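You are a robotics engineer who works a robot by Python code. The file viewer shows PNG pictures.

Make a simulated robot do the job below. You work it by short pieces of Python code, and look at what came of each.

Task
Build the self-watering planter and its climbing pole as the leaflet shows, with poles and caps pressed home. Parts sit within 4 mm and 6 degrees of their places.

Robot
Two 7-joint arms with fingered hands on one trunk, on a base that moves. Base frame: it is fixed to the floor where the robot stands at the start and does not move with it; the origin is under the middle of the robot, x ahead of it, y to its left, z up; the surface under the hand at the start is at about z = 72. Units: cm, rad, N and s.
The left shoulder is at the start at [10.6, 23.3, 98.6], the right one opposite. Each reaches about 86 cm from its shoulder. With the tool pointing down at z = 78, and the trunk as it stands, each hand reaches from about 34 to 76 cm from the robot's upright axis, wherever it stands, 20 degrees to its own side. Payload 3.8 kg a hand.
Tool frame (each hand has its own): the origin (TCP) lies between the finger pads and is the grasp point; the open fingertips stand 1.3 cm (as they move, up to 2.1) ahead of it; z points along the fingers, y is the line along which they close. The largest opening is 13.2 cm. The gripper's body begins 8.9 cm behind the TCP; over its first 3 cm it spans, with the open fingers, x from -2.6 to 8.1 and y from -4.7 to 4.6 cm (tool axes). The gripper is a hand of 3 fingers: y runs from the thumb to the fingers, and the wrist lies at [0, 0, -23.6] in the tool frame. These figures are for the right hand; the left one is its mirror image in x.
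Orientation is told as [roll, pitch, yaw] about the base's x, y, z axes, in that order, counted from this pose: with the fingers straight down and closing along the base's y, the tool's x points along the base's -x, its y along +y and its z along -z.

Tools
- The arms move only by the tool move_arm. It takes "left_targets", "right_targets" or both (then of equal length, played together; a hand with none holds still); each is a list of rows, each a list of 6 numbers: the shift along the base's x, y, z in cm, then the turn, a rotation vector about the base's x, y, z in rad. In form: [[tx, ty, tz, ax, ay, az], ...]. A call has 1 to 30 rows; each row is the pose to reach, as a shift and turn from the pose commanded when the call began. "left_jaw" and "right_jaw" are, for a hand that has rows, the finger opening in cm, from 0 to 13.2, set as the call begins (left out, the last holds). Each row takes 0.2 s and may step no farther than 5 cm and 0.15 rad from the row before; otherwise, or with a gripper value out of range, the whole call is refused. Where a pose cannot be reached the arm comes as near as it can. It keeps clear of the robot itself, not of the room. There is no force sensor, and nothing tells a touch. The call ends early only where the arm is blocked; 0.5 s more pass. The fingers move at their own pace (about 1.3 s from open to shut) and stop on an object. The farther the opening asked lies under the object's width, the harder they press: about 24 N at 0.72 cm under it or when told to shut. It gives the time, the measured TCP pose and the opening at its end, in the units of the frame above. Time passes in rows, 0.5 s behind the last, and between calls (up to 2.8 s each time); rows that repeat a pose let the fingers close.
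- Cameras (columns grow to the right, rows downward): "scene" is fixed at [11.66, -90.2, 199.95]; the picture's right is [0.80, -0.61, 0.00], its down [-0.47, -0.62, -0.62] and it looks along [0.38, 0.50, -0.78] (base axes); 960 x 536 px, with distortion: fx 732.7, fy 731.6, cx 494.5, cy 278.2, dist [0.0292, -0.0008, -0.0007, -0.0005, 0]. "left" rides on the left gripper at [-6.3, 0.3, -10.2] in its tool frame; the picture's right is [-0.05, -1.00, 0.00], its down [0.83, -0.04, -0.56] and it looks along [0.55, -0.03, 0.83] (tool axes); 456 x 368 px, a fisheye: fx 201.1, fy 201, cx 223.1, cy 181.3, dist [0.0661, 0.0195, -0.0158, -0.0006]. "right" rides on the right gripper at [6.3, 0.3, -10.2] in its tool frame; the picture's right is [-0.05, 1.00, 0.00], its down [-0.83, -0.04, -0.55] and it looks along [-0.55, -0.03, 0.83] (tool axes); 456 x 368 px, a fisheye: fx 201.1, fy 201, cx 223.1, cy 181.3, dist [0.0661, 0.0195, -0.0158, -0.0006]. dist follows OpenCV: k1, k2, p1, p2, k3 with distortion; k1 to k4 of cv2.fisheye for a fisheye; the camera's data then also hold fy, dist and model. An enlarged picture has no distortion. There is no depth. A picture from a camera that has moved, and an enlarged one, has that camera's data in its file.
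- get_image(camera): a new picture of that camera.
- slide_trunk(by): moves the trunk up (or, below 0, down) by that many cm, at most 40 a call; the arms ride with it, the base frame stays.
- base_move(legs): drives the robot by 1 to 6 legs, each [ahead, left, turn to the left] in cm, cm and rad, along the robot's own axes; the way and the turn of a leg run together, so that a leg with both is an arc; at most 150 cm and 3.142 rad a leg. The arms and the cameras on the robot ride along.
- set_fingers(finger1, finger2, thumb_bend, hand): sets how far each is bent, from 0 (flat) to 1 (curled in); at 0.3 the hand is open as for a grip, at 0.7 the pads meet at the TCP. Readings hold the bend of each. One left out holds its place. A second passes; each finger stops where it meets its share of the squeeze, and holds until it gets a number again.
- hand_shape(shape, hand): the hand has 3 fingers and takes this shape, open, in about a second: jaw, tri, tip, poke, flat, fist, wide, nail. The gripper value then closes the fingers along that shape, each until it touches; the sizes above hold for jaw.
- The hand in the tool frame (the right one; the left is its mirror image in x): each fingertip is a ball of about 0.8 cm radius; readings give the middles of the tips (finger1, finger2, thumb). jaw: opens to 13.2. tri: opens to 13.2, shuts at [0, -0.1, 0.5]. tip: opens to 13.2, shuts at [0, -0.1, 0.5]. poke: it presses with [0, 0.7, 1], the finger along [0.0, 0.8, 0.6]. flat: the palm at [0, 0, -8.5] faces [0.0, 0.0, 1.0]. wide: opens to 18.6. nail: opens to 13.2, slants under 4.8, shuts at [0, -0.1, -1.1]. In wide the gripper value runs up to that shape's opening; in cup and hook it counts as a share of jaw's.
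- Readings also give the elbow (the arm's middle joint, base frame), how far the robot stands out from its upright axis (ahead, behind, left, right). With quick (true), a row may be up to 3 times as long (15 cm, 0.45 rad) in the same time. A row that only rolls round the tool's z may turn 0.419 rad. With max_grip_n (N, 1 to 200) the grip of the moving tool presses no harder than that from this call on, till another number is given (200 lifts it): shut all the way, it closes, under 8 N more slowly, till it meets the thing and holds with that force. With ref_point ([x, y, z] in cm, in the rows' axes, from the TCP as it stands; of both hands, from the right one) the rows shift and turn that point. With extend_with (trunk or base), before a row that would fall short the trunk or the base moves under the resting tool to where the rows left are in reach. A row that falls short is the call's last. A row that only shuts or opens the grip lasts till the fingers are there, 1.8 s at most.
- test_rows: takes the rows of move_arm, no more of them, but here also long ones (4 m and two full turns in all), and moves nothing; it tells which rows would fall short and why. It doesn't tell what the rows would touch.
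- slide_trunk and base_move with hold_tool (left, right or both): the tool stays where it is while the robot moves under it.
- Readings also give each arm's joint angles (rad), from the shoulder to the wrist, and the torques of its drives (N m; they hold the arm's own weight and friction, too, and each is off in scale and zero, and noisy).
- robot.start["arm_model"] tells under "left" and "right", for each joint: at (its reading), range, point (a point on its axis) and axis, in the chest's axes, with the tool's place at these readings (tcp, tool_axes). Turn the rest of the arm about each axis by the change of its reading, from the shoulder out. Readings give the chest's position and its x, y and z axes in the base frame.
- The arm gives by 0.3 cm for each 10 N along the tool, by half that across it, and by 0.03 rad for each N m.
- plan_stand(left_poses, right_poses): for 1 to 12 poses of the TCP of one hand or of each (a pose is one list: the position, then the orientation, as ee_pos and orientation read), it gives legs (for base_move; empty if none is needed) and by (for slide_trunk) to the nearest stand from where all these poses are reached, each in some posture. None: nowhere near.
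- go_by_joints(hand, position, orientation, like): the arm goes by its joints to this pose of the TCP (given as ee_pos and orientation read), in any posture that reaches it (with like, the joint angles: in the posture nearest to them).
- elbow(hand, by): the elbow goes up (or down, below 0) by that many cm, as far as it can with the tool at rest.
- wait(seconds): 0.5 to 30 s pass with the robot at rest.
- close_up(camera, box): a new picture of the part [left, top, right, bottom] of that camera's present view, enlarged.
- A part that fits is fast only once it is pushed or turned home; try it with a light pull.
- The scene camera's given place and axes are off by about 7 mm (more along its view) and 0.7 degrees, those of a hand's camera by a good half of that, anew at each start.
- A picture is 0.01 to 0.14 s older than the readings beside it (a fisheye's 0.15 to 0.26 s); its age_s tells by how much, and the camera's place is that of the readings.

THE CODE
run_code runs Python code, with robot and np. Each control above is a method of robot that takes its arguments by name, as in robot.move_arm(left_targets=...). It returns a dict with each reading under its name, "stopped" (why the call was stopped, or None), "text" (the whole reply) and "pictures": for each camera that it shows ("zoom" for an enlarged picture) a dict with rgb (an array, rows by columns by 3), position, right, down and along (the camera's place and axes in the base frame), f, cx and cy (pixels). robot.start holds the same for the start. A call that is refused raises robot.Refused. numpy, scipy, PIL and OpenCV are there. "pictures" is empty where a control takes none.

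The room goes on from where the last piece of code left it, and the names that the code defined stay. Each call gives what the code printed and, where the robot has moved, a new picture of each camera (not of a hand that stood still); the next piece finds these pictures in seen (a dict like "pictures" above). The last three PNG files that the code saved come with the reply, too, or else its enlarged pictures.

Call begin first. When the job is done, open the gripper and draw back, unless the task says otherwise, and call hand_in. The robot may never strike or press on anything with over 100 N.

Request:
begin()

```text
The code runs in /workdir/runs/start0.
t: 0.0
left_ee_pos: [43.27, 6.95, 97.62]
left_orientation: [0.0, 0.0, 0.001]
left_finger_gap: 13.2
left_shape: jaw
left_bend: [0.3, 0.3, 0.3]
left_fingertips: [[-1.23, 7.39, 0.48], [1.23, 7.4, 0.51], [0.01, -7.52, 0.35]]
left_joint angles: [2.302, 0.913, -0.899, 1.806, -1.182, 2.011, -0.021]
left_joint torques: [14.89, 2.14, 6.17, -1.64, 0.0, -0.1, -0.09]
left_elbow: [40.11, 33.29, 107.68]
right_ee_pos: [38.27, -21.84, 101.24]
right_orientation: [0.001, -0.002, 0.001]
right_finger_gap: 13.18
right_shape: jaw
right_bend: [0.3, 0.3, 0.3]
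right_fingertips: [[1.21, 7.42, 0.52], [-1.16, 7.39, 0.48], [0.02, -7.51, 0.39]]
right_joint angles: [2.402, 1.449, -0.949, 2.026, 2.224, -2.011, -0.243]
right_joint torques: [8.7, 0.79, 7.0, -3.76, -0.1, 0.15, 0.11]
right_elbow: [29.64, -47.0, 110.56]
trunk travel left (down, up): [-27.5, 20.7]
robot x, y, heading: [0.34, 0.06, 0.001]
stands out: [52.1, 29.4, 40.2, 53.7]
chest position: [5.88, 0.01, 97.99]
chest axes: [[0.8296, 0.0, -0.5584], [0.0, 1.0, 0.0], [0.5584, 0.0, 0.8296]]
at 0 s; pictures: scene, right, left
```

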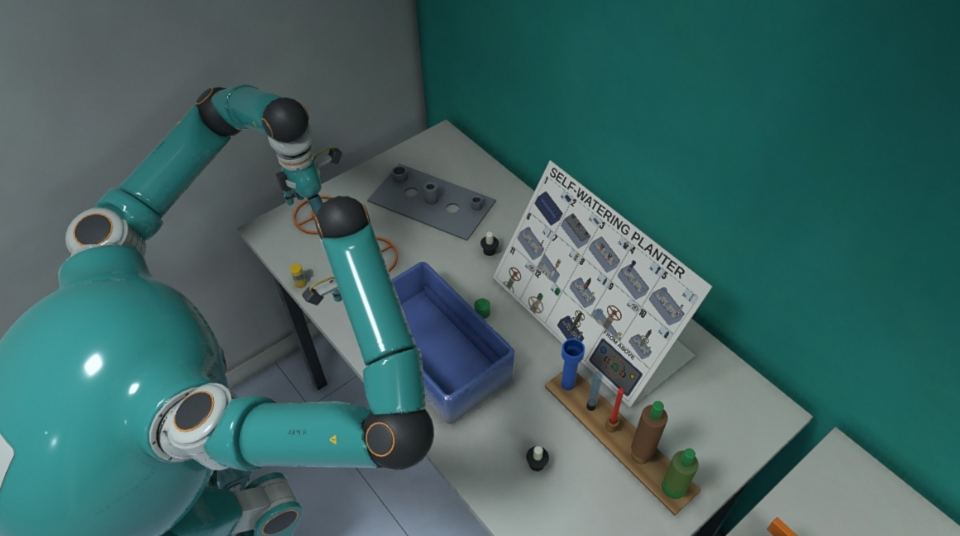

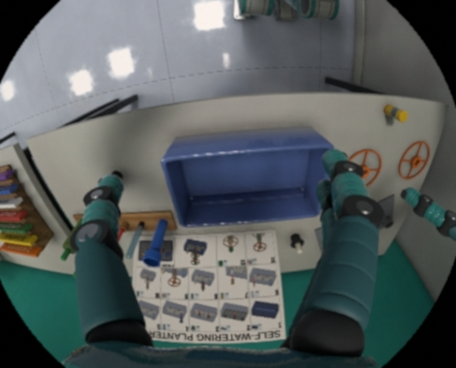

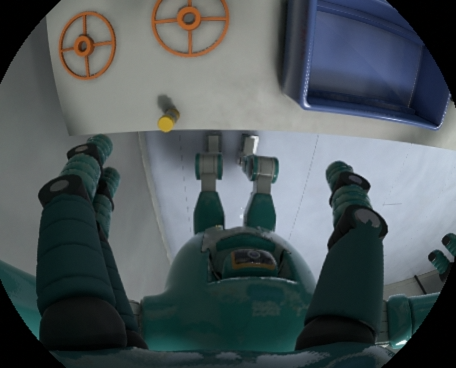

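```python
from PIL import Image
import json
def zoom(cam, box, name):
    r = robot.close_up(camera=cam, box=box)
    p = r['pictures']['zoom']
    Image.fromarray(p['rgb']).save(name)
    return p
z=zoom('scene',[485,150,725,410],'z1.png')
print({k:(v if k!='rgb' else v.shape) for k,v in z.items()})
z=zoom('scene',[510,320,730,520],'z2.png')
z=zoom('scene',[270,140,520,330],'z3.png')
print(robot.start.keys())
for k,v in robot.start['pictures'].items():
    print(k,{kk:(vv if kk!='rgb' else vv.shape) for kk,vv in v.items()})
print(robot.start['arm_model'])
```

```text
{'position': array([ 11.66, -90.2 , 199.95]), 'right': array([ 0.7953, -0.6062,  0.    ]), 'down': array([-0.4741, -0.622 , -0.6232]), 'along': array([ 0.3778,  0.4956, -0.7821]), 'f': 1514.4, 'cx': 252.1, 'cy': 264.9, 'age_s': 0.098, 'rgb': (538, 960, 3)}
dict_keys(['stopped', 'text', 't', 'left_ee_pos', 'left_orientation', 'left_finger_gap', 'left_shape', 'left_bend', 'left_fingertips', 'left_joint angles', 'left_joint torques', 'left_elbow', 'right_ee_pos', 'right_orientation', 'right_finger_gap', 'right_shape', 'right_bend', 'right_fingertips', 'right_joint angles', 'right_joint torques', 'right_elbow', 'trunk travel left (down, up)', 'robot x, y, heading', 'stands out', 'chest position', 'chest axes', 'pictures', 'arm_model'])
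scene {'position': array([ 11.66, -90.2 , 199.95]), 'right': array([ 0.7953, -0.6062,  0.    ]), 'down': array([-0.4741, -0.622 , -0.6232]), 'along': array([ 0.3778,  0.4956, -0.7821]), 'f': 732.7, 'cx': 494.5, 'cy': 278.2, 'fy': 731.6, 'dist': array([ 0.0292, -0.0008, -0.0007, -0.0005,  0.    ]), 'model': 'radial', 'age_s': 0.098, 'rgb': (536, 960, 3)}
right {'position': array([ 31.58, -21.39, 111.61]), 'right': array([5.100e-02, 9.987e-01, 1.000e-04]), 'down': array([ 0.8296, -0.0424,  0.5568]), 'along': array([ 0.556 , -0.0283, -0.8306]), 'f': 201.1, 'cx': 223.1, 'cy': 181.3, 'fy': 201.0, 'dist': array([ 0.0661,  0.0195, -0.0158, -0.0006]), 'model': 'fisheye', 'age_s': 0.25, 'rgb': (368, 456, 3)}
left {'position': array([ 49.64,   7.22, 107.81]), 'right': array([ 5.420e-02, -9.985e-01,  2.000e-04]), 'down': array([-0.8305, -0.045 ,  0.5552]), 'along': array([-0.5543, -0.0303, -0.8317]), 'f': 201.1, 'cx': 223.1, 'cy': 181.3, 'fy': 201.0, 'dist': array([ 0.0661,  0.0195, -0.0158, -0.0006]), 'model': 'fisheye', 'age_s': 0.226, 'rgb': (368, 456, 3)}
{'left': {'at': [2.30279, 0.91333, -0.89867, 1.80642, -1.18124, 2.00992, -0.02147], 'range': [[-1.15192, 2.96706], [-0.40143, 2.56563], [-2.56563, 2.56563], [0.03491, 2.51327], [-2.86234, 2.86234], [-2.00713, 2.00713], [-3.00197, 3.00197]], 'point': [[2.0, 17.39, 0.0], [3.52, 23.29, 3.25], [9.4, 27.04, 9.95], [22.89, 33.33, 27.17], [22.48, 25.25, 33.0], [18.01, 6.95, 40.38], [21.08, 6.94, 35.81]], 'axis': [[0.0, -0.9553, -0.2955], [-0.6684, -0.2198, 0.7106], [-0.6082, -0.3884, -0.6923], [0.7896, -0.3851, -0.4777], [0.2208, 0.9047, -0.3644], [0.8295, 0.0223, 0.5581], [-0.5583, 0.0005, 0.8297]], 'slides': [False, False, False, False, False, False, False], 'tcp': [31.2, 6.93, 20.77], 'tool_axes': [[-0.8297, -0.0009, -0.5583], [-0.0005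, 1.0, -0.0009], [0.5583, -0.0005, -0.8297]]}, 'right': {'at': [2.4021, 1.4488, -0.94963, 2.02563, 2.22372, -2.0101, -0.24208], 'range': [[-1.15192, 2.96706], [-0.40143, 2.56563], [-2.56563, 2.56563], [0.03491, 2.51327], [-2.86234, 2.86234], [-2.00713, 2.00713], [-3.00197, 3.00197]], 'point': [[2.0, -17.39, 0.0], [3.37, -23.24, 3.39], [6.04, -30.81, 8.79], [12.48, -46.69, 23.77], [12.75, -39.63, 30.8], [11.57, -21.84, 40.37], [14.65, -21.84, 35.82]], 'axis': [[0.0, -0.9553, 0.2955], [0.7388, -0.1991, -0.6438], [0.276, -0.7821, 0.5587], [-0.9586, -0.1817, 0.2192], [-0.0585, 0.8791, 0.4731], [0.8037, -0.2397, 0.5446], [0.5608, -0.0008, -0.828]], 'slides': [False, False, False, False, False, False, False], 'tcp': [24.82, -21.86, 20.8], 'tool_axes': [[-0.828, -0.0001, -0.5608], [0.0003, 1.0, -0.0008], [0.5608, -0.0008, -0.828]]}}
at 0 s; pictures: z1.png, z2.png, z3.png
```

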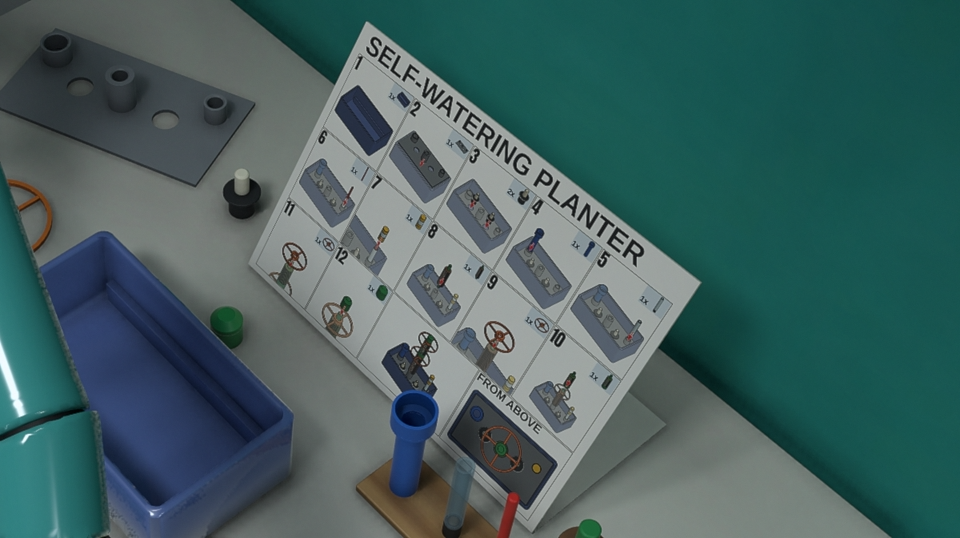

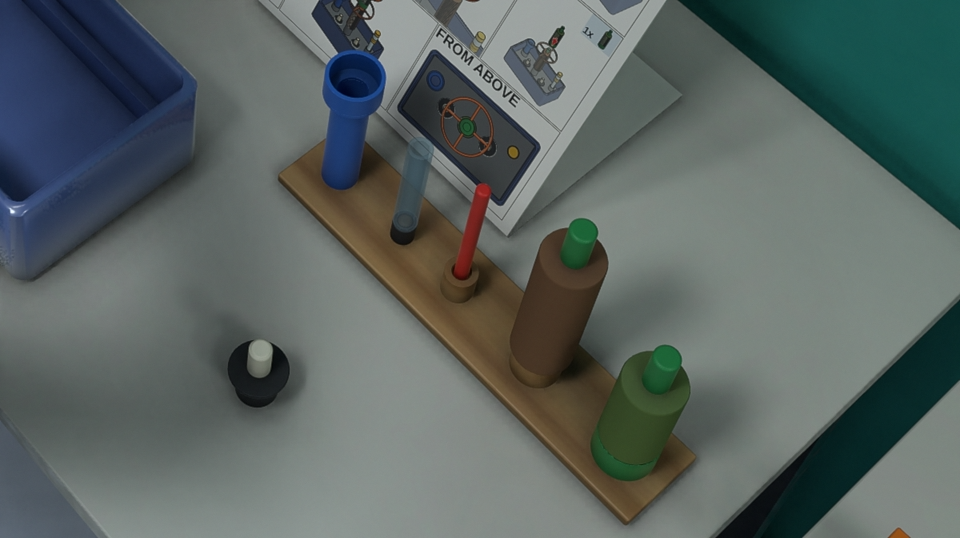

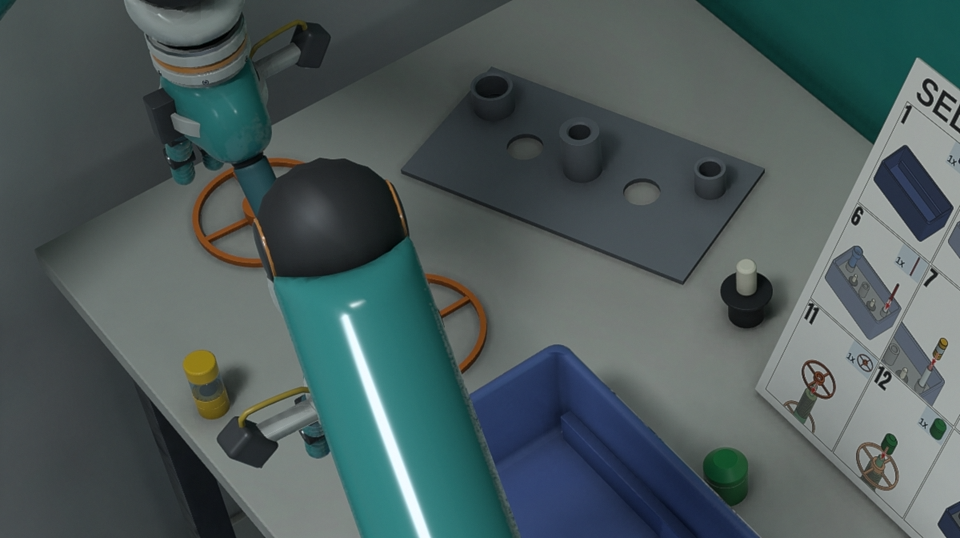

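```python
import cv2
S=robot.start['pictures']['scene']
def ray(p,u,v):
    uv=np.array([[[u,v]]],float)
    K=np.array([[p['f'],0,p['cx']],[0,p.get('fy',p['f']),p['cy']],[0,0,1.]])
    m=p.get('model')
    if m=='fisheye':
        x=(u-p['cx'])/p['f']; y=(v-p['cy'])/p.get('fy',p['f'])
        rd=np.hypot(x,y); k=p['dist']; th=rd
        for i in range(20):
            t2=th*th
            f=th*(1+k[0]*t2+k[1]*t2**2+k[2]*t2**3+k[3]*t2**4)-rd
            df=1+3*k[0]*t2+5*k[1]*t2**2+7*k[2]*t2**3+9*k[3]*t2**4
            th-=f/df
        s=np.sin(th)/max(rd,1e-9)
        d=np.array([x*s,y*s,np.cos(th)])
    elif m=='radial':
        x,y=cv2.undistortPoints(uv,K,np.array(p['dist']))[0,0]; d=np.array([x,y,1.])
    else:
        d=np.array([(u-p['cx'])/p['f'],(v-p['cy'])/p['f'],1.])
    w=d[0]*p['right']+d[1]*p['down']+d[2]*p['along']
    return np.array(p['position'],float), w/np.linalg.norm(w)
def onz(p,u,v,z):
    o,d=ray(p,u,v); return o+d*(z-o[2])/d[2]
def proj(p,P):
    P=np.atleast_2d(np.array(P,float))-p['position']
    c=np.stack([P@p['right'],P@p['down'],P@p['along']],-1)
    m=p.get('model')
    if m=='fisheye':
        r=np.hypot(c[:,0],c[:,1]); th=np.arctan2(r,c[:,2]); k=p['dist']; t2=th*th
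        rd=th*(1+k[0]*t2+k[1]*t2**2+k[2]*t2**3+k[3]*t2**4)
        x=c[:,0]/np.maximum(r,1e-9)*rd; y=c[:,1]/np.maximum(r,1e-9)*rd
    else:
        x=c[:,0]/c[:,2]; y=c[:,1]/c[:,2]
        if m=='radial':
            k1,k2,p1,p2,k3=p['dist']; r2=x*x+y*y; g=1+k1*r2+k2*r2*r2+k3*r2**3
            x,y=x*g+2*p1*x*y+p2*(r2+2*x*x), y*g+p1*(r2+2*y*y)+2*p2*x*y
    return np.stack([p['f']*x+p['cx'],p.get('fy',p['f'])*y+p['cy']],-1)
def tri(rays):
    A=np.zeros((3,3));b=np.zeros(3)
    for o,d in rays:
        M=np.eye(3)-np.outer(d,d);A+=M;b+=M@o
    P=np.linalg.solve(A,b)
    return P,[round(float(np.linalg.norm(np.cross(P-o,d))),2) for o,d in rays]
z1=zoom('scene',[485,150,725,410],'z1.png')
# leaflet corners in z1
c=[(367,21),(701,283),(533,530),(249,264)]
print(onz(z1,533,530,72),onz(z1,249,264,72))
# mosaic
import itertools
W,H=2400,1900
Hm=cv2.getPerspectiveTransform(np.float32([[0,0],[W,0],[W,H],[0,H]]),np.float32(c))
uu,vv=np.meshgrid(np.arange(W),np.arange(H))
q=np.stack([uu,vv,np.ones_like(uu)],-1)@Hm.T
q=q[...,:2]/q[...,2:]
xn=(q[...,0]-z1['cx'])/z1['f']; yn=(q[...,1]-z1['cy'])/z1['f']
out=np.zeros((H,W,3),np.uint8)
for cx_,cy_ in [(560,195),(560,270),(660,255),(640,325),(620,380),(540,300)]:
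    p=robot.close_up(camera='scene',box=[cx_-80,cy_-44,cx_+80,cy_+45])['pictures']['zoom']
    mx=(xn*p['f']+p['cx']).astype(np.float32); my=(yn*p['f']+p['cy']).astype(np.float32)
    im=cv2.remap(p['rgb'],mx,my,cv2.INTER_CUBIC)
    ok=(mx>1)&(mx<p['rgb'].shape[1]-2)&(my>1)&(my<p['rgb'].shape[0]-2)
    out[ok]=im[ok]
    print(p['f'],p['along'])
Image.fromarray(out[200:800]).save('l1.png');Image.fromarray(out[750:1350]).save('l2.png');Image.fromarray(out[1280:]).save('l3.png')
leaf=out
```

```text
[ 75.16523529 -50.8218216   72.        ] [73.27626335 -8.81880727 72.        ]
4399.3 [ 0.3778  0.4956 -0.7821]
4399.3 [ 0.3778  0.4956 -0.7821]
4413.0 [ 0.3778  0.4956 -0.7821]
4408.4 [ 0.3778  0.4956 -0.7821]
4406.1 [ 0.3778  0.4956 -0.7821]
4399.3 [ 0.3778  0.4956 -0.7821]
at 0 s; pictures: z1.png
```

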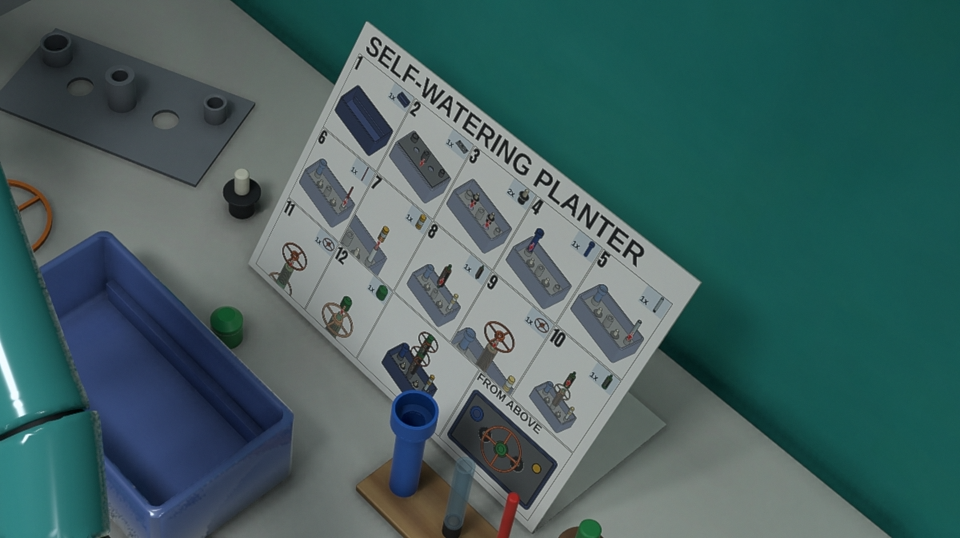

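View /workdir/runs/start0/l1.png

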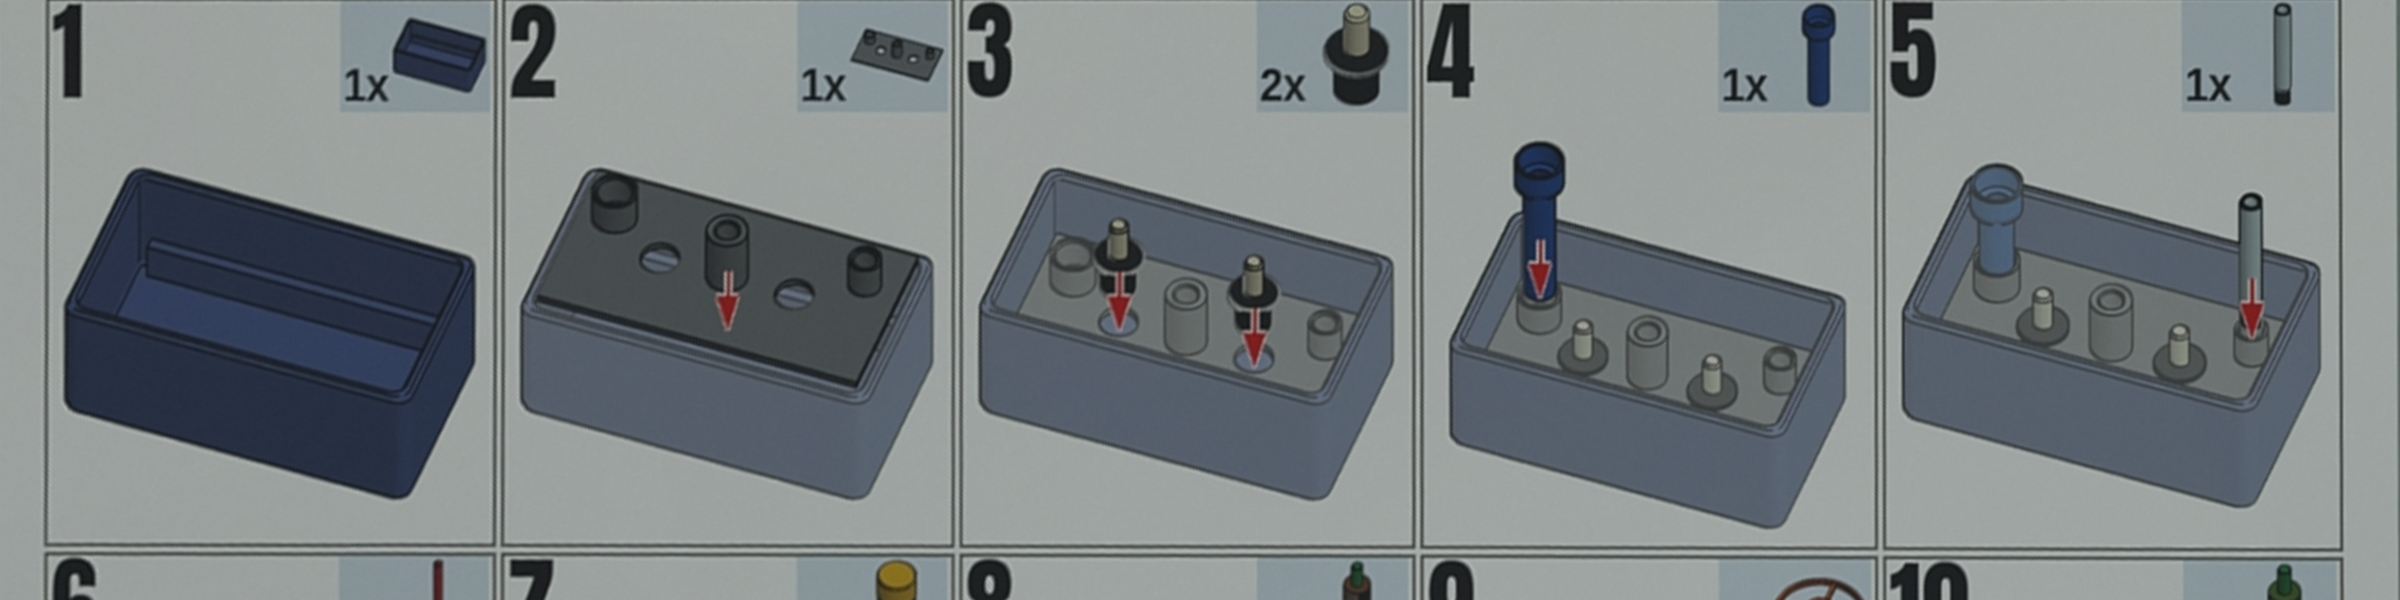

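View /workdir/runs/start0/l2.png

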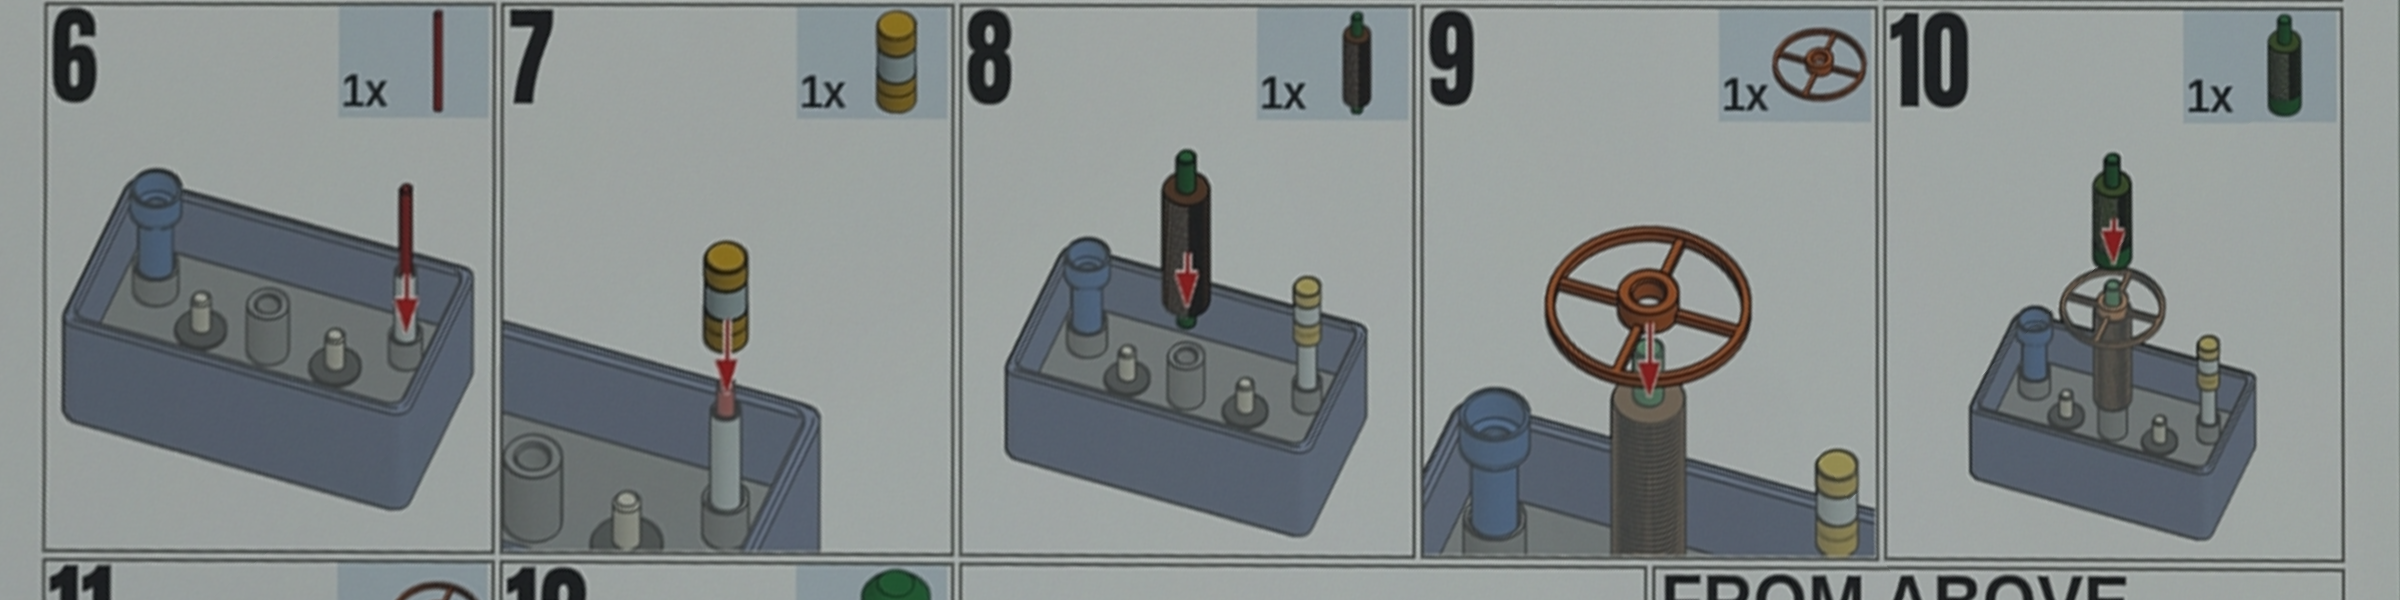

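View /workdir/runs/start0/l3.png

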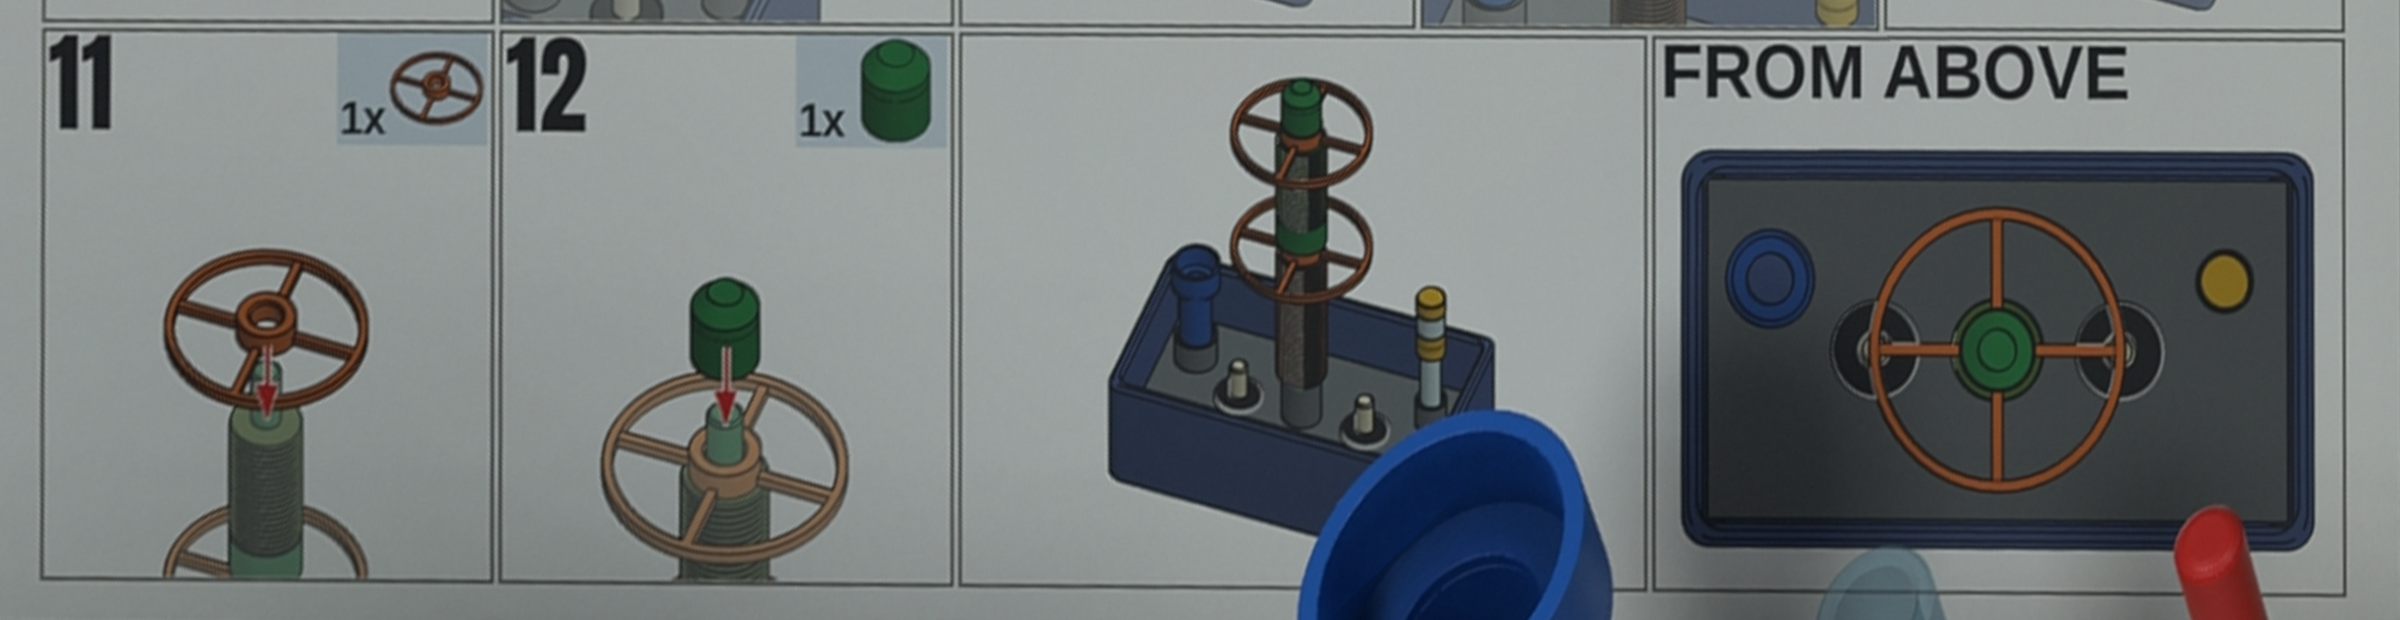

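```python
from scipy.spatial.transform import Rotation as Rot
np.set_printoptions(precision=2,suppress=True,linewidth=150)
z2=robot.close_up(camera='scene',box=[510,320,730,520])['pictures']['zoom']
z3=robot.close_up(camera='scene',box=[270,140,520,330])['pictures']['zoom']
for n,p,u,v,z in [('plateA',z3,492,69,72.4),('plateB',z3,764,169,72.4),('plateC',z3,683,280,72.4),('plateD',z3,402,171,72.4),
  ('hole1',z3,525,146,72.4),('hole2',z3,642,191,72.4),('sockC base',z3,583,166,72.4),('wick1',z3,745,313,72),('gcap',z3,727,488,72),('ycap',z3,212,404,72),
  ('wick2',z2,256,388,72),('blue',z2,340,174,73.2),('clear',z2,402,235,73.2),('red',z2,458,288,73.2),('brown',z2,535,367,73.2),('green',z2,623,452,73.2),
  ('rackA',z2,278,176,73.2),('rackB',z2,626,520,73.2),('rackC',z2,695,456,73.2),('tubbot',z2,20,280,72),('tubbot2',z2,195,160,72),('table',S,238,230,72),('table',S,446,121,72),('table',S,812,416,72),('table',S,490,533,72)]:
    print(n,onz(p,u,v,z))
def height(p,base,u,v):
    o,d=ray(p,u,v)
    P,e=tri([(o,d),(np.array(base,float),np.array([0,0,1.]))]); return P,e
print('tub',height(z2,onz(z2,195,160,72),197,82))
for n,p,b,t in [('blue',z2,(340,174,73.2),(354,75)),('clear',z2,(402,235,73.2),(420,148)),('red',z2,(458,288,73.2),(483,190)),('brown',z2,(535,367,73.2),(583,231)),('green',z2,(623,452,73.2),(667,358)),('wick',z2,(256,388,72),(260,349)),('sock',z3,(583,166,72.4),(579,132)),('ycap',z3,(212,404,72),(199,363)),('gcap',z3,(727,488,72),(725,462))]:
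    print(n,height(p,onz(p,*b),*t))
```

```text
plateA [76.51 34.62 72.4 ]
plateB [88.31  9.85 72.4 ]
plateC [75.28  3.75 72.4 ]
plateD [63.43 28.51 72.4 ]
hole1 [73.5  24.65 72.4 ]
hole2 [78.45 14.07 72.4 ]
sockC base [76.14 19.58 72.4 ]
wick1 [77.38 -1.92 72.  ]
gcap [ 65.72 -15.09  72.  ]
ycap [38.42 15.94 72.  ]
wick2 [ 52.9  -48.97  72.  ]
blue [ 68.08 -40.14  73.2 ]
clear [ 68.33 -46.67  73.2 ]
red [ 68.65 -52.2   73.2 ]
brown [ 68.77 -59.82  73.2 ]
green [ 69.16 -67.77  73.2 ]
rackA [ 64.34 -37.5   73.2 ]
rackB [ 65.94 -71.15  73.2 ]
rackC [ 72.78 -70.89  73.2 ]
tubbot [ 44.68 -32.37  72.  ]
tubbot2 [ 60.78 -32.19  72.  ]
table [34.38 38.86 72.  ]
table [95.9  41.81 72.  ]
table [101.57 -73.44  72.  ]
table [ 38.35 -53.91  72.  ]
tub (array([ 60.75, -32.17,  82.67]), [0.04, 0.04])
blue (array([ 68.05, -40.11,  86.46]), [0.04, 0.04])
clear (array([ 68.32, -46.66,  85.25]), [0.01, 0.01])
red (array([ 68.63, -52.17,  86.93]), [0.04, 0.04])
brown (array([ 68.76, -59.79,  92.39]), [0.02, 0.02])
green (array([ 69.15, -67.75,  87.56]), [0.02, 0.02])
wick (array([ 52.9 , -48.97,  78.11]), [0.0, 0.0])
sock (array([76.11, 19.6 , 76.47]), [0.03, 0.03])
ycap (array([38.45, 15.93, 77.06]), [0.03, 0.03])
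gcap (array([ 65.68, -15.06,  75.32]), [0.05, 0.05])
at 0 s; pictures: 012_zoom.png, 013_zoom.png
```

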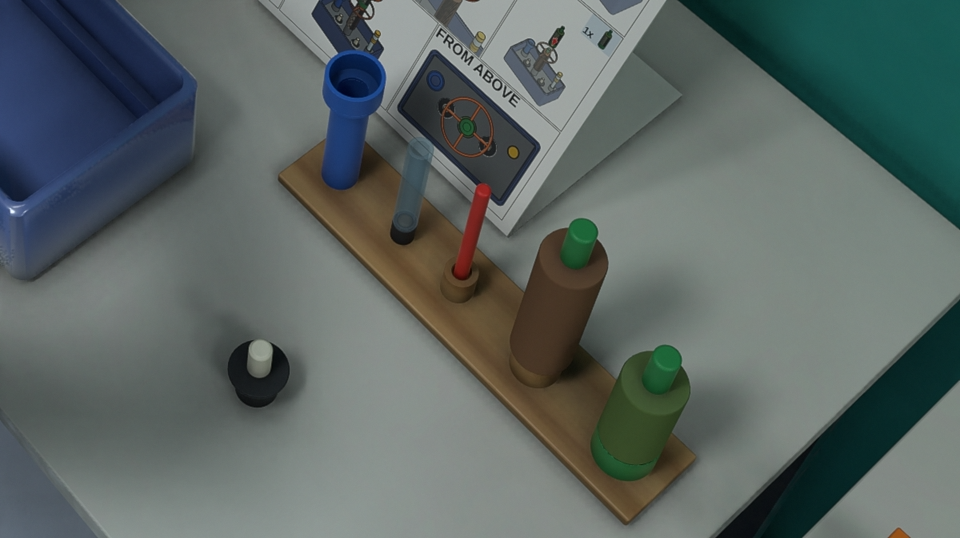

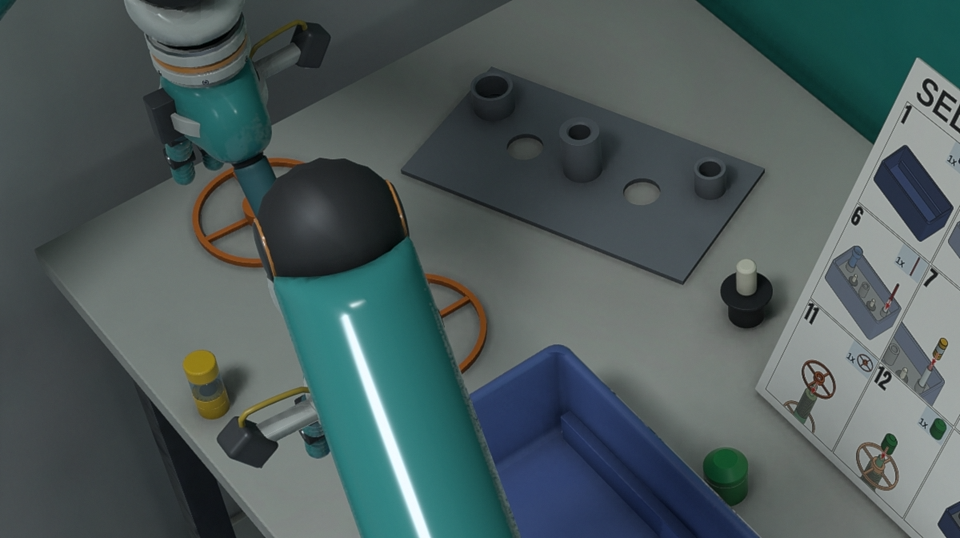

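```python
R0=np.diag([-1.,1,-1])
def rpy2R(o): return Rot.from_euler('xyz',o).as_matrix()@R0
def R2rpy(R): return Rot.from_matrix(R@R0.T).as_euler('xyz')
def Rd(r=0,p=0,y=0): return rpy2R(np.radians([r,p,y]))
def rv(v): return Rot.from_rotvec(v).as_matrix()
def lg(R): return Rot.from_matrix(R).as_rotvec()
ST=dict(robot.start)
CMD={}
def meas(h): return np.array(ST[h+'_ee_pos'],float), rpy2R(ST[h+'_orientation'])
def sync(h=None):
    for k in ([h] if h else ['left','right']): CMD[k]=meas(k)
sync()
def upd(r):
    ST.update({k:v for k,v in r.items() if k!='pictures'})
    if r.get('stopped'): print('STOPPED:',r['stopped'])
    return r
def show(h):
    p,R=meas(h)
    print(h,'pos',p,'rpy',np.degrees(R2rpy(R)),'err',p-CMD[h][0],np.degrees(lg(R@CMD[h][1].T)),'gap',ST[h+'_finger_gap'],'q',ST[h+'_joint angles'])
def path(h,way,step=3.5,astep=0.11):
    p0,Ra=CMD[h]; out=[]
    for p1,Rb in way:
        p1=p0 if p1 is None else np.array(p1,float); Rb=Ra if Rb is None else Rb
        w=lg(Rb@Ra.T); n=max(1,int(np.ceil(max(np.linalg.norm(p1-p0)/step,np.linalg.norm(w)/astep))))
        for i in range(1,n+1): out.append((p0+(p1-p0)*i/n, rv(w*i/n)@Ra))
        p0,Ra=p1,Rb
    return out
def rows(h,ps):
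    p0,Ra=CMD[h]
    return [[float(x) for x in list(p-p0)+list(lg(R@Ra.T))] for p,R in ps]
def play(h,ps,jaw=None,**kw):
    for i in range(0,len(ps),30):
        c=ps[i:i+30]
        a={h+'_targets':rows(h,c)}; a.update(kw)
        if jaw is not None and i==0: a[h+'_jaw']=float(jaw)
        r=upd(robot.move_arm(**a)); CMD[h]=c[-1]
        p,R=meas(h)
        if r.get('stopped') or np.linalg.norm(p-c[-1][0])>1.5 or np.linalg.norm(lg(R@c[-1][1].T))>0.1:
            print('OFF',r['text'][:600]); show(h); sync(h); raise RuntimeError('move fell short')
    return r
def go(h,p=None,R=None,jaw=None,step=3.5,astep=0.11,hold=0,**kw):
    ps=path(h,[(p,R)],step,astep); ps+= [ps[-1]]*hold
    return play(h,ps,jaw,**kw)
def gow(h,way,jaw=None,step=3.5,astep=0.11,**kw): return play(h,path(h,way,step,astep),jaw,**kw)
def dgo(h,d,**kw): return go(h,CMD[h][0]+np.array(d,float),None,**kw)
def test(h,way):
    r=robot.test_rows(**{h+'_targets':rows(h,[(np.array(p,float),R) for p,R in way])}); return r['text']
CAM={'right':dict(p=np.array([6.3,.3,-10.2])),'left':dict(p=np.array([-6.3,.3,-10.2]))}
for h in CAM:
    p,R=meas(h); c=robot.start['pictures'][h]
    CAM[h]['R']=R.T@np.stack([c['right'],c['down'],c['along']],1)
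    print(h,R.T@(c['position']-p),CAM[h]['R'].T)
def lookat(h,cp,tg,up=(0,0,1),roll=0):
    a=np.array(tg,float)-cp; a/=np.linalg.norm(a)
    d=-np.array(up,float); d-=a*(d@a); d/=np.linalg.norm(d); r=np.cross(d,a)
    Rc=rv(a*np.radians(roll))@np.stack([r,d,a],1)
    R=Rc@CAM[h]['R'].T
    return np.array(cp,float)-R@CAM[h]['p'],R
# leaflet pose from the scene camera
from scipy.optimize import least_squares
cz=[(367,21),(701,283),(533,530),(249,264)]
A=onz(z1,249,264,72);B=onz(z1,533,530,72);ex=(B-A)/np.linalg.norm(B-A)
def top(u,v,Bp):
    o,d=ray(z1,u,v); return o+d*((Bp-o)@ex)/(d@ex)
TL=top(367,21,A);TR=top(701,283,B);print(A,B,TL,TR)
for cp,roll in [((48,-28,112),180),((50,-42,110),150),((50,-16,110),210),((45,-28,100),180)]:
    p,R=lookat('right',np.array(cp),(79,-29,85),roll=roll); print(p,np.degrees(R2rpy(R))); print(test('right',[(p,R)]))
```

```text
right [  6.67   0.47 -10.38] [[-0.05  1.    0.  ]
 [-0.83 -0.04 -0.56]
 [-0.55 -0.03  0.83]]
left [ -6.37   0.26 -10.19] [[-0.05 -1.   -0.  ]
 [ 0.83 -0.04 -0.56]
 [ 0.55 -0.03  0.83]]
[73.28 -8.82 72.  ] [ 75.17 -50.82  72.  ] [88.46 -8.14 98.19] [ 90.63 -50.13  97.38]
[ 56.76 -28.24 103.82] [ -0.75 -15.22   1.24]
every row is in reach
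right fingertips at the last pose, as now bent (base frame): [[55.5, -20.9, 102.9], [57.8, -20.8, 103.6], [56.8, -35.8, 103.6]]
[ 58.45 -38.4  102.29] [-24.31 -11.67  52.18]
every row is in reach
right fingertips at the last pose, as now bent (base frame): [[52.9, -34.8, 98.6], [54.3, -32.9, 99.1], [63.5, -43.1, 105.0]]
[ 58.5  -19.55 102.32] [ 23.18 -14.07 -46.59]
every row is in reach
right fingertips at the last pose, as now bent (base frame): [[62.2, -13.5, 104.4], [63.8, -15.2, 105.0], [54.0, -24.8, 99.1]]
[ 55.79 -28.28  94.78] [ -1.84 -32.44   1.85]
every row is in reach
right fingertips at the last pose, as now bent (base frame): [[54.8, -20.9, 93.5], [56.8, -20.9, 94.8], [56.0, -35.8, 94.7]]
at 0 s; pictures: scene
```

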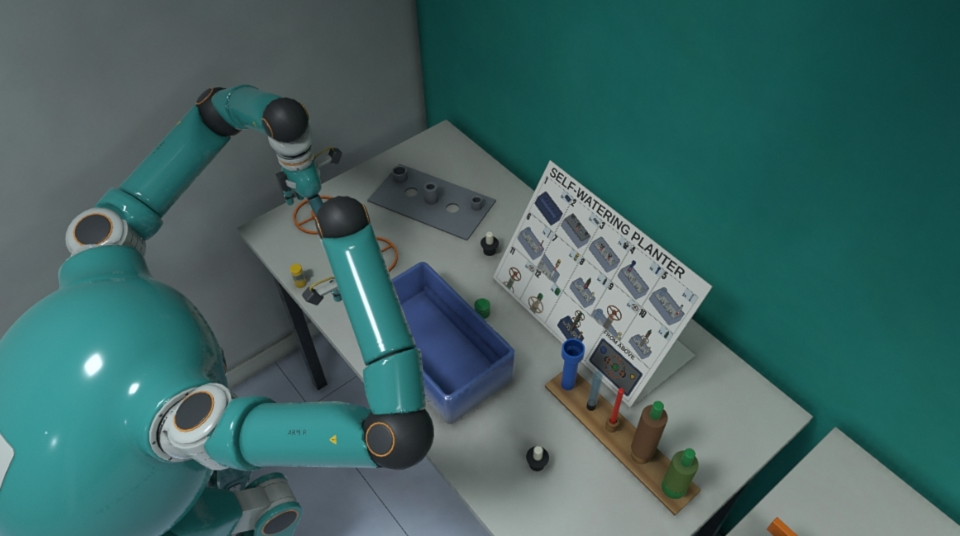

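```python
def pic(cam,box=None):
    r=robot.get_image(camera=cam) if box is None else robot.close_up(camera=cam,box=[int(round(b)) for b in box])
    p=r['pictures'][cam if box is None else 'zoom']; p=dict(p); p['cam']=cam
    if 'left_ee_pos' in r: upd(r)
    if cam!='scene': p['tool']=meas(cam)
    return p
def save(p,n='a.png'): Image.fromarray(p['rgb'] if isinstance(p,dict) else p).save(n)
p,R=lookat('right',np.array((48,-28,112)),(79,-29,85),roll=180)
go('right',p,R); show('right')
a=pic('right'); b=pic('right',[110,90,340,275])
print({k:(v if k!='rgb' else v.shape) for k,v in b.items()})
print({k:(v if k!='rgb' else v.shape) for k,v in a.items()})
p,R=meas('right');print(R.T@(a['position']-p))
save(b)
```

```text
right pos [ 56.51 -28.04 103.89] rpy [ -0.97 -15.13   1.09] err [-0.25  0.2   0.07] [-0.21  0.09 -0.21] gap 13.18 q [2.477, 1.382, -1.194, 1.536, 1.747, -1.888, -0.843]
{'position': array([ 47.57, -27.68, 112.01]), 'right': array([0.03, 1.  , 0.  ]), 'down': array([ 0.66, -0.02,  0.75]), 'along': array([ 0.75, -0.03, -0.66]), 'f': 341.0, 'cx': 223.3, 'cy': 225.1, 'age_s': 0.249, 'rgb': (456, 456, 3), 'cam': 'right', 'tool': (array([ 56.51, -28.04, 103.89]), array([[-0.97, -0.01,  0.26],
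       [-0.02,  1.  , -0.01],
       [-0.26, -0.02, -0.97]]))}
{'position': array([ 47.57, -27.68, 112.01]), 'right': array([0.03, 1.  , 0.  ]), 'down': array([ 0.66, -0.02,  0.75]), 'along': array([ 0.75, -0.03, -0.66]), 'f': 201.1, 'cx': 223.1, 'cy': 181.3, 'fy': 201.0, 'dist': array([ 0.07,  0.02, -0.02, -0.  ]), 'model': 'fisheye', 'age_s': 0.249, 'rgb': (368, 456, 3), 'cam': 'right', 'tool': (array([ 56.51, -28.04, 103.89]), array([[-0.97, -0.01,  0.26],
       [-0.02,  1.  , -0.01],
       [-0.26, -0.02, -0.97]]))}
[  6.5    0.36 -10.18]
at 2 s; pictures: scene, right, a.png
```

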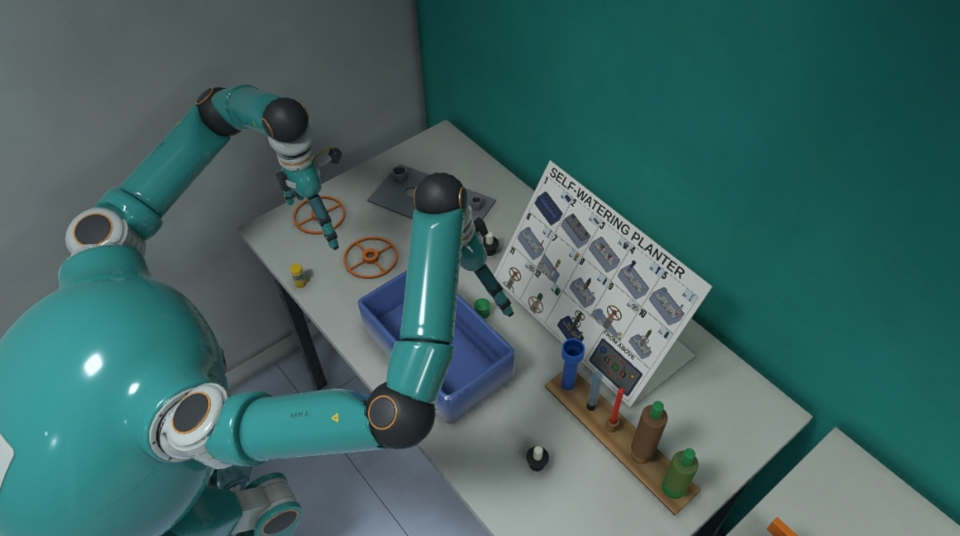

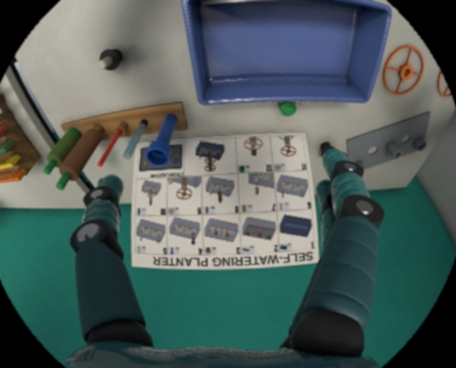

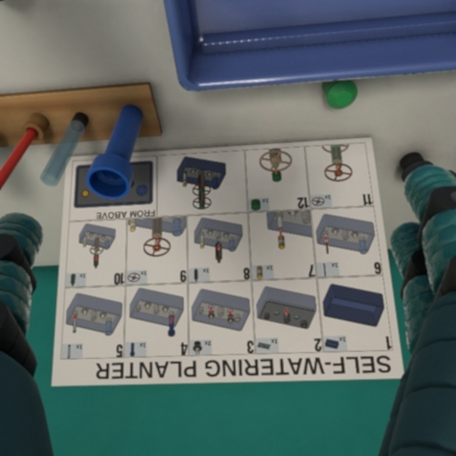

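```python
# reference leaflet: metric map from scene zoom rays
ref=cv2.resize(leaf,(1200,950),interpolation=cv2.INTER_AREA)
sift=cv2.SIFT_create(4000)
def snap(h,boxes):
    out=[]
    for b in boxes:
        p=pic(h,b); p['cmd']=CMD[h]; p['st']=dict(ST); out.append(p)
    return out
def box_for(h,P,half):
    c=pic(h); u,v=proj(c,P)[0]
    u=np.clip(u,half,456-half); v=np.clip(v,half,368-half)
    return [u-half,v-half,u+half,v+half]
CAL=[]
def calshot(h):
    c=pic(h)
    bs=[]
    for P in [(81,-19,85),(82,-40,85)]:
        u,v=proj(c,P)[0]; half=50
        u=np.clip(u,half,456-half); v=np.clip(v,half,368-half); bs.append([u-half,v-half,u+half,v+half])
    s=snap(h,bs); CAL.append(s)
    p,R=meas(h); Rc=np.stack([c['right'],c['down'],c['along']],1)
    print('cam in tool',R.T@(c['position']-p),np.degrees(lg(R.T@Rc@CAM[h]['R'].T)),'err',p-CMD[h][0],np.degrees(lg(R@CMD[h][1].T)))
calshot('right')
for cp,tg,roll in [((50,-42,110),(79,-29,85),155),((54,-30,108),(79,-29,85),180),((52,-18,110),(79,-29,85),205),((47,-28,100),(79,-29,88),180),((55,-28,102),(79,-29,95),180),((56,-28,110),(72,-29,75),180),((52,-28,108),(79,-29,85),140),((52,-28,108),(79,-29,85),220)]:
    p,R=lookat('right',np.array(cp),tg,roll=roll)
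    t=test('right',[(p,R)])
    if 'every row' not in t: print('skip',cp,t[:200]); continue
    go('right',p,R); calshot('right')
save(np.concatenate([CAL[-1][0]['rgb'],CAL[-1][1]['rgb']],1))
```

```text
cam in tool [  6.5    0.36 -10.18] [-0.24  0.09 -0.02] err [-0.25  0.2   0.07] [-0.21  0.09 -0.21]
cam in tool [  6.23   0.4  -10.35] [-0.01 -0.12  0.05] err [-0.3  -0.12 -0.09] [-0.12  0.27  0.08]
cam in tool [  6.52   0.46 -10.26] [-0.01 -0.01 -0.04] err [-0.16  0.04 -0.13] [-0.11 -0.26 -0.  ]
cam in tool [  6.43   0.18 -10.29] [-0.03  0.05 -0.06] err [-0.28 -0.   -0.  ] [-0.23 -0.16 -0.17]
cam in tool [  6.42   0.47 -10.39] [-0.07 -0.05 -0.03] err [-0.04 -0.17  0.04] [-0.35 -0.2   0.04]
cam in tool [  6.33   0.44 -10.4 ] [-0.19  0.05 -0.18] err [-0.26  0.04  0.11] [ 0.03 -0.19 -0.33]
cam in tool [  6.48   0.34 -10.25] [-0.12  0.04 -0.01] err [-0.2  -0.    0.06] [-0.08 -0.22 -0.06]
cam in tool [  6.39   0.41 -10.29] [-0.01  0.1  -0.01] err [-0.31 -0.01  0.18] [-0.09 -0.07 -0.16]
cam in tool [  6.45   0.3  -10.32] [-0.07  0.03 -0.03] err [-0.23 -0.06  0.13] [-0.15  0.04  0.06]
at 18 s; pictures: scene, right, a.png
```

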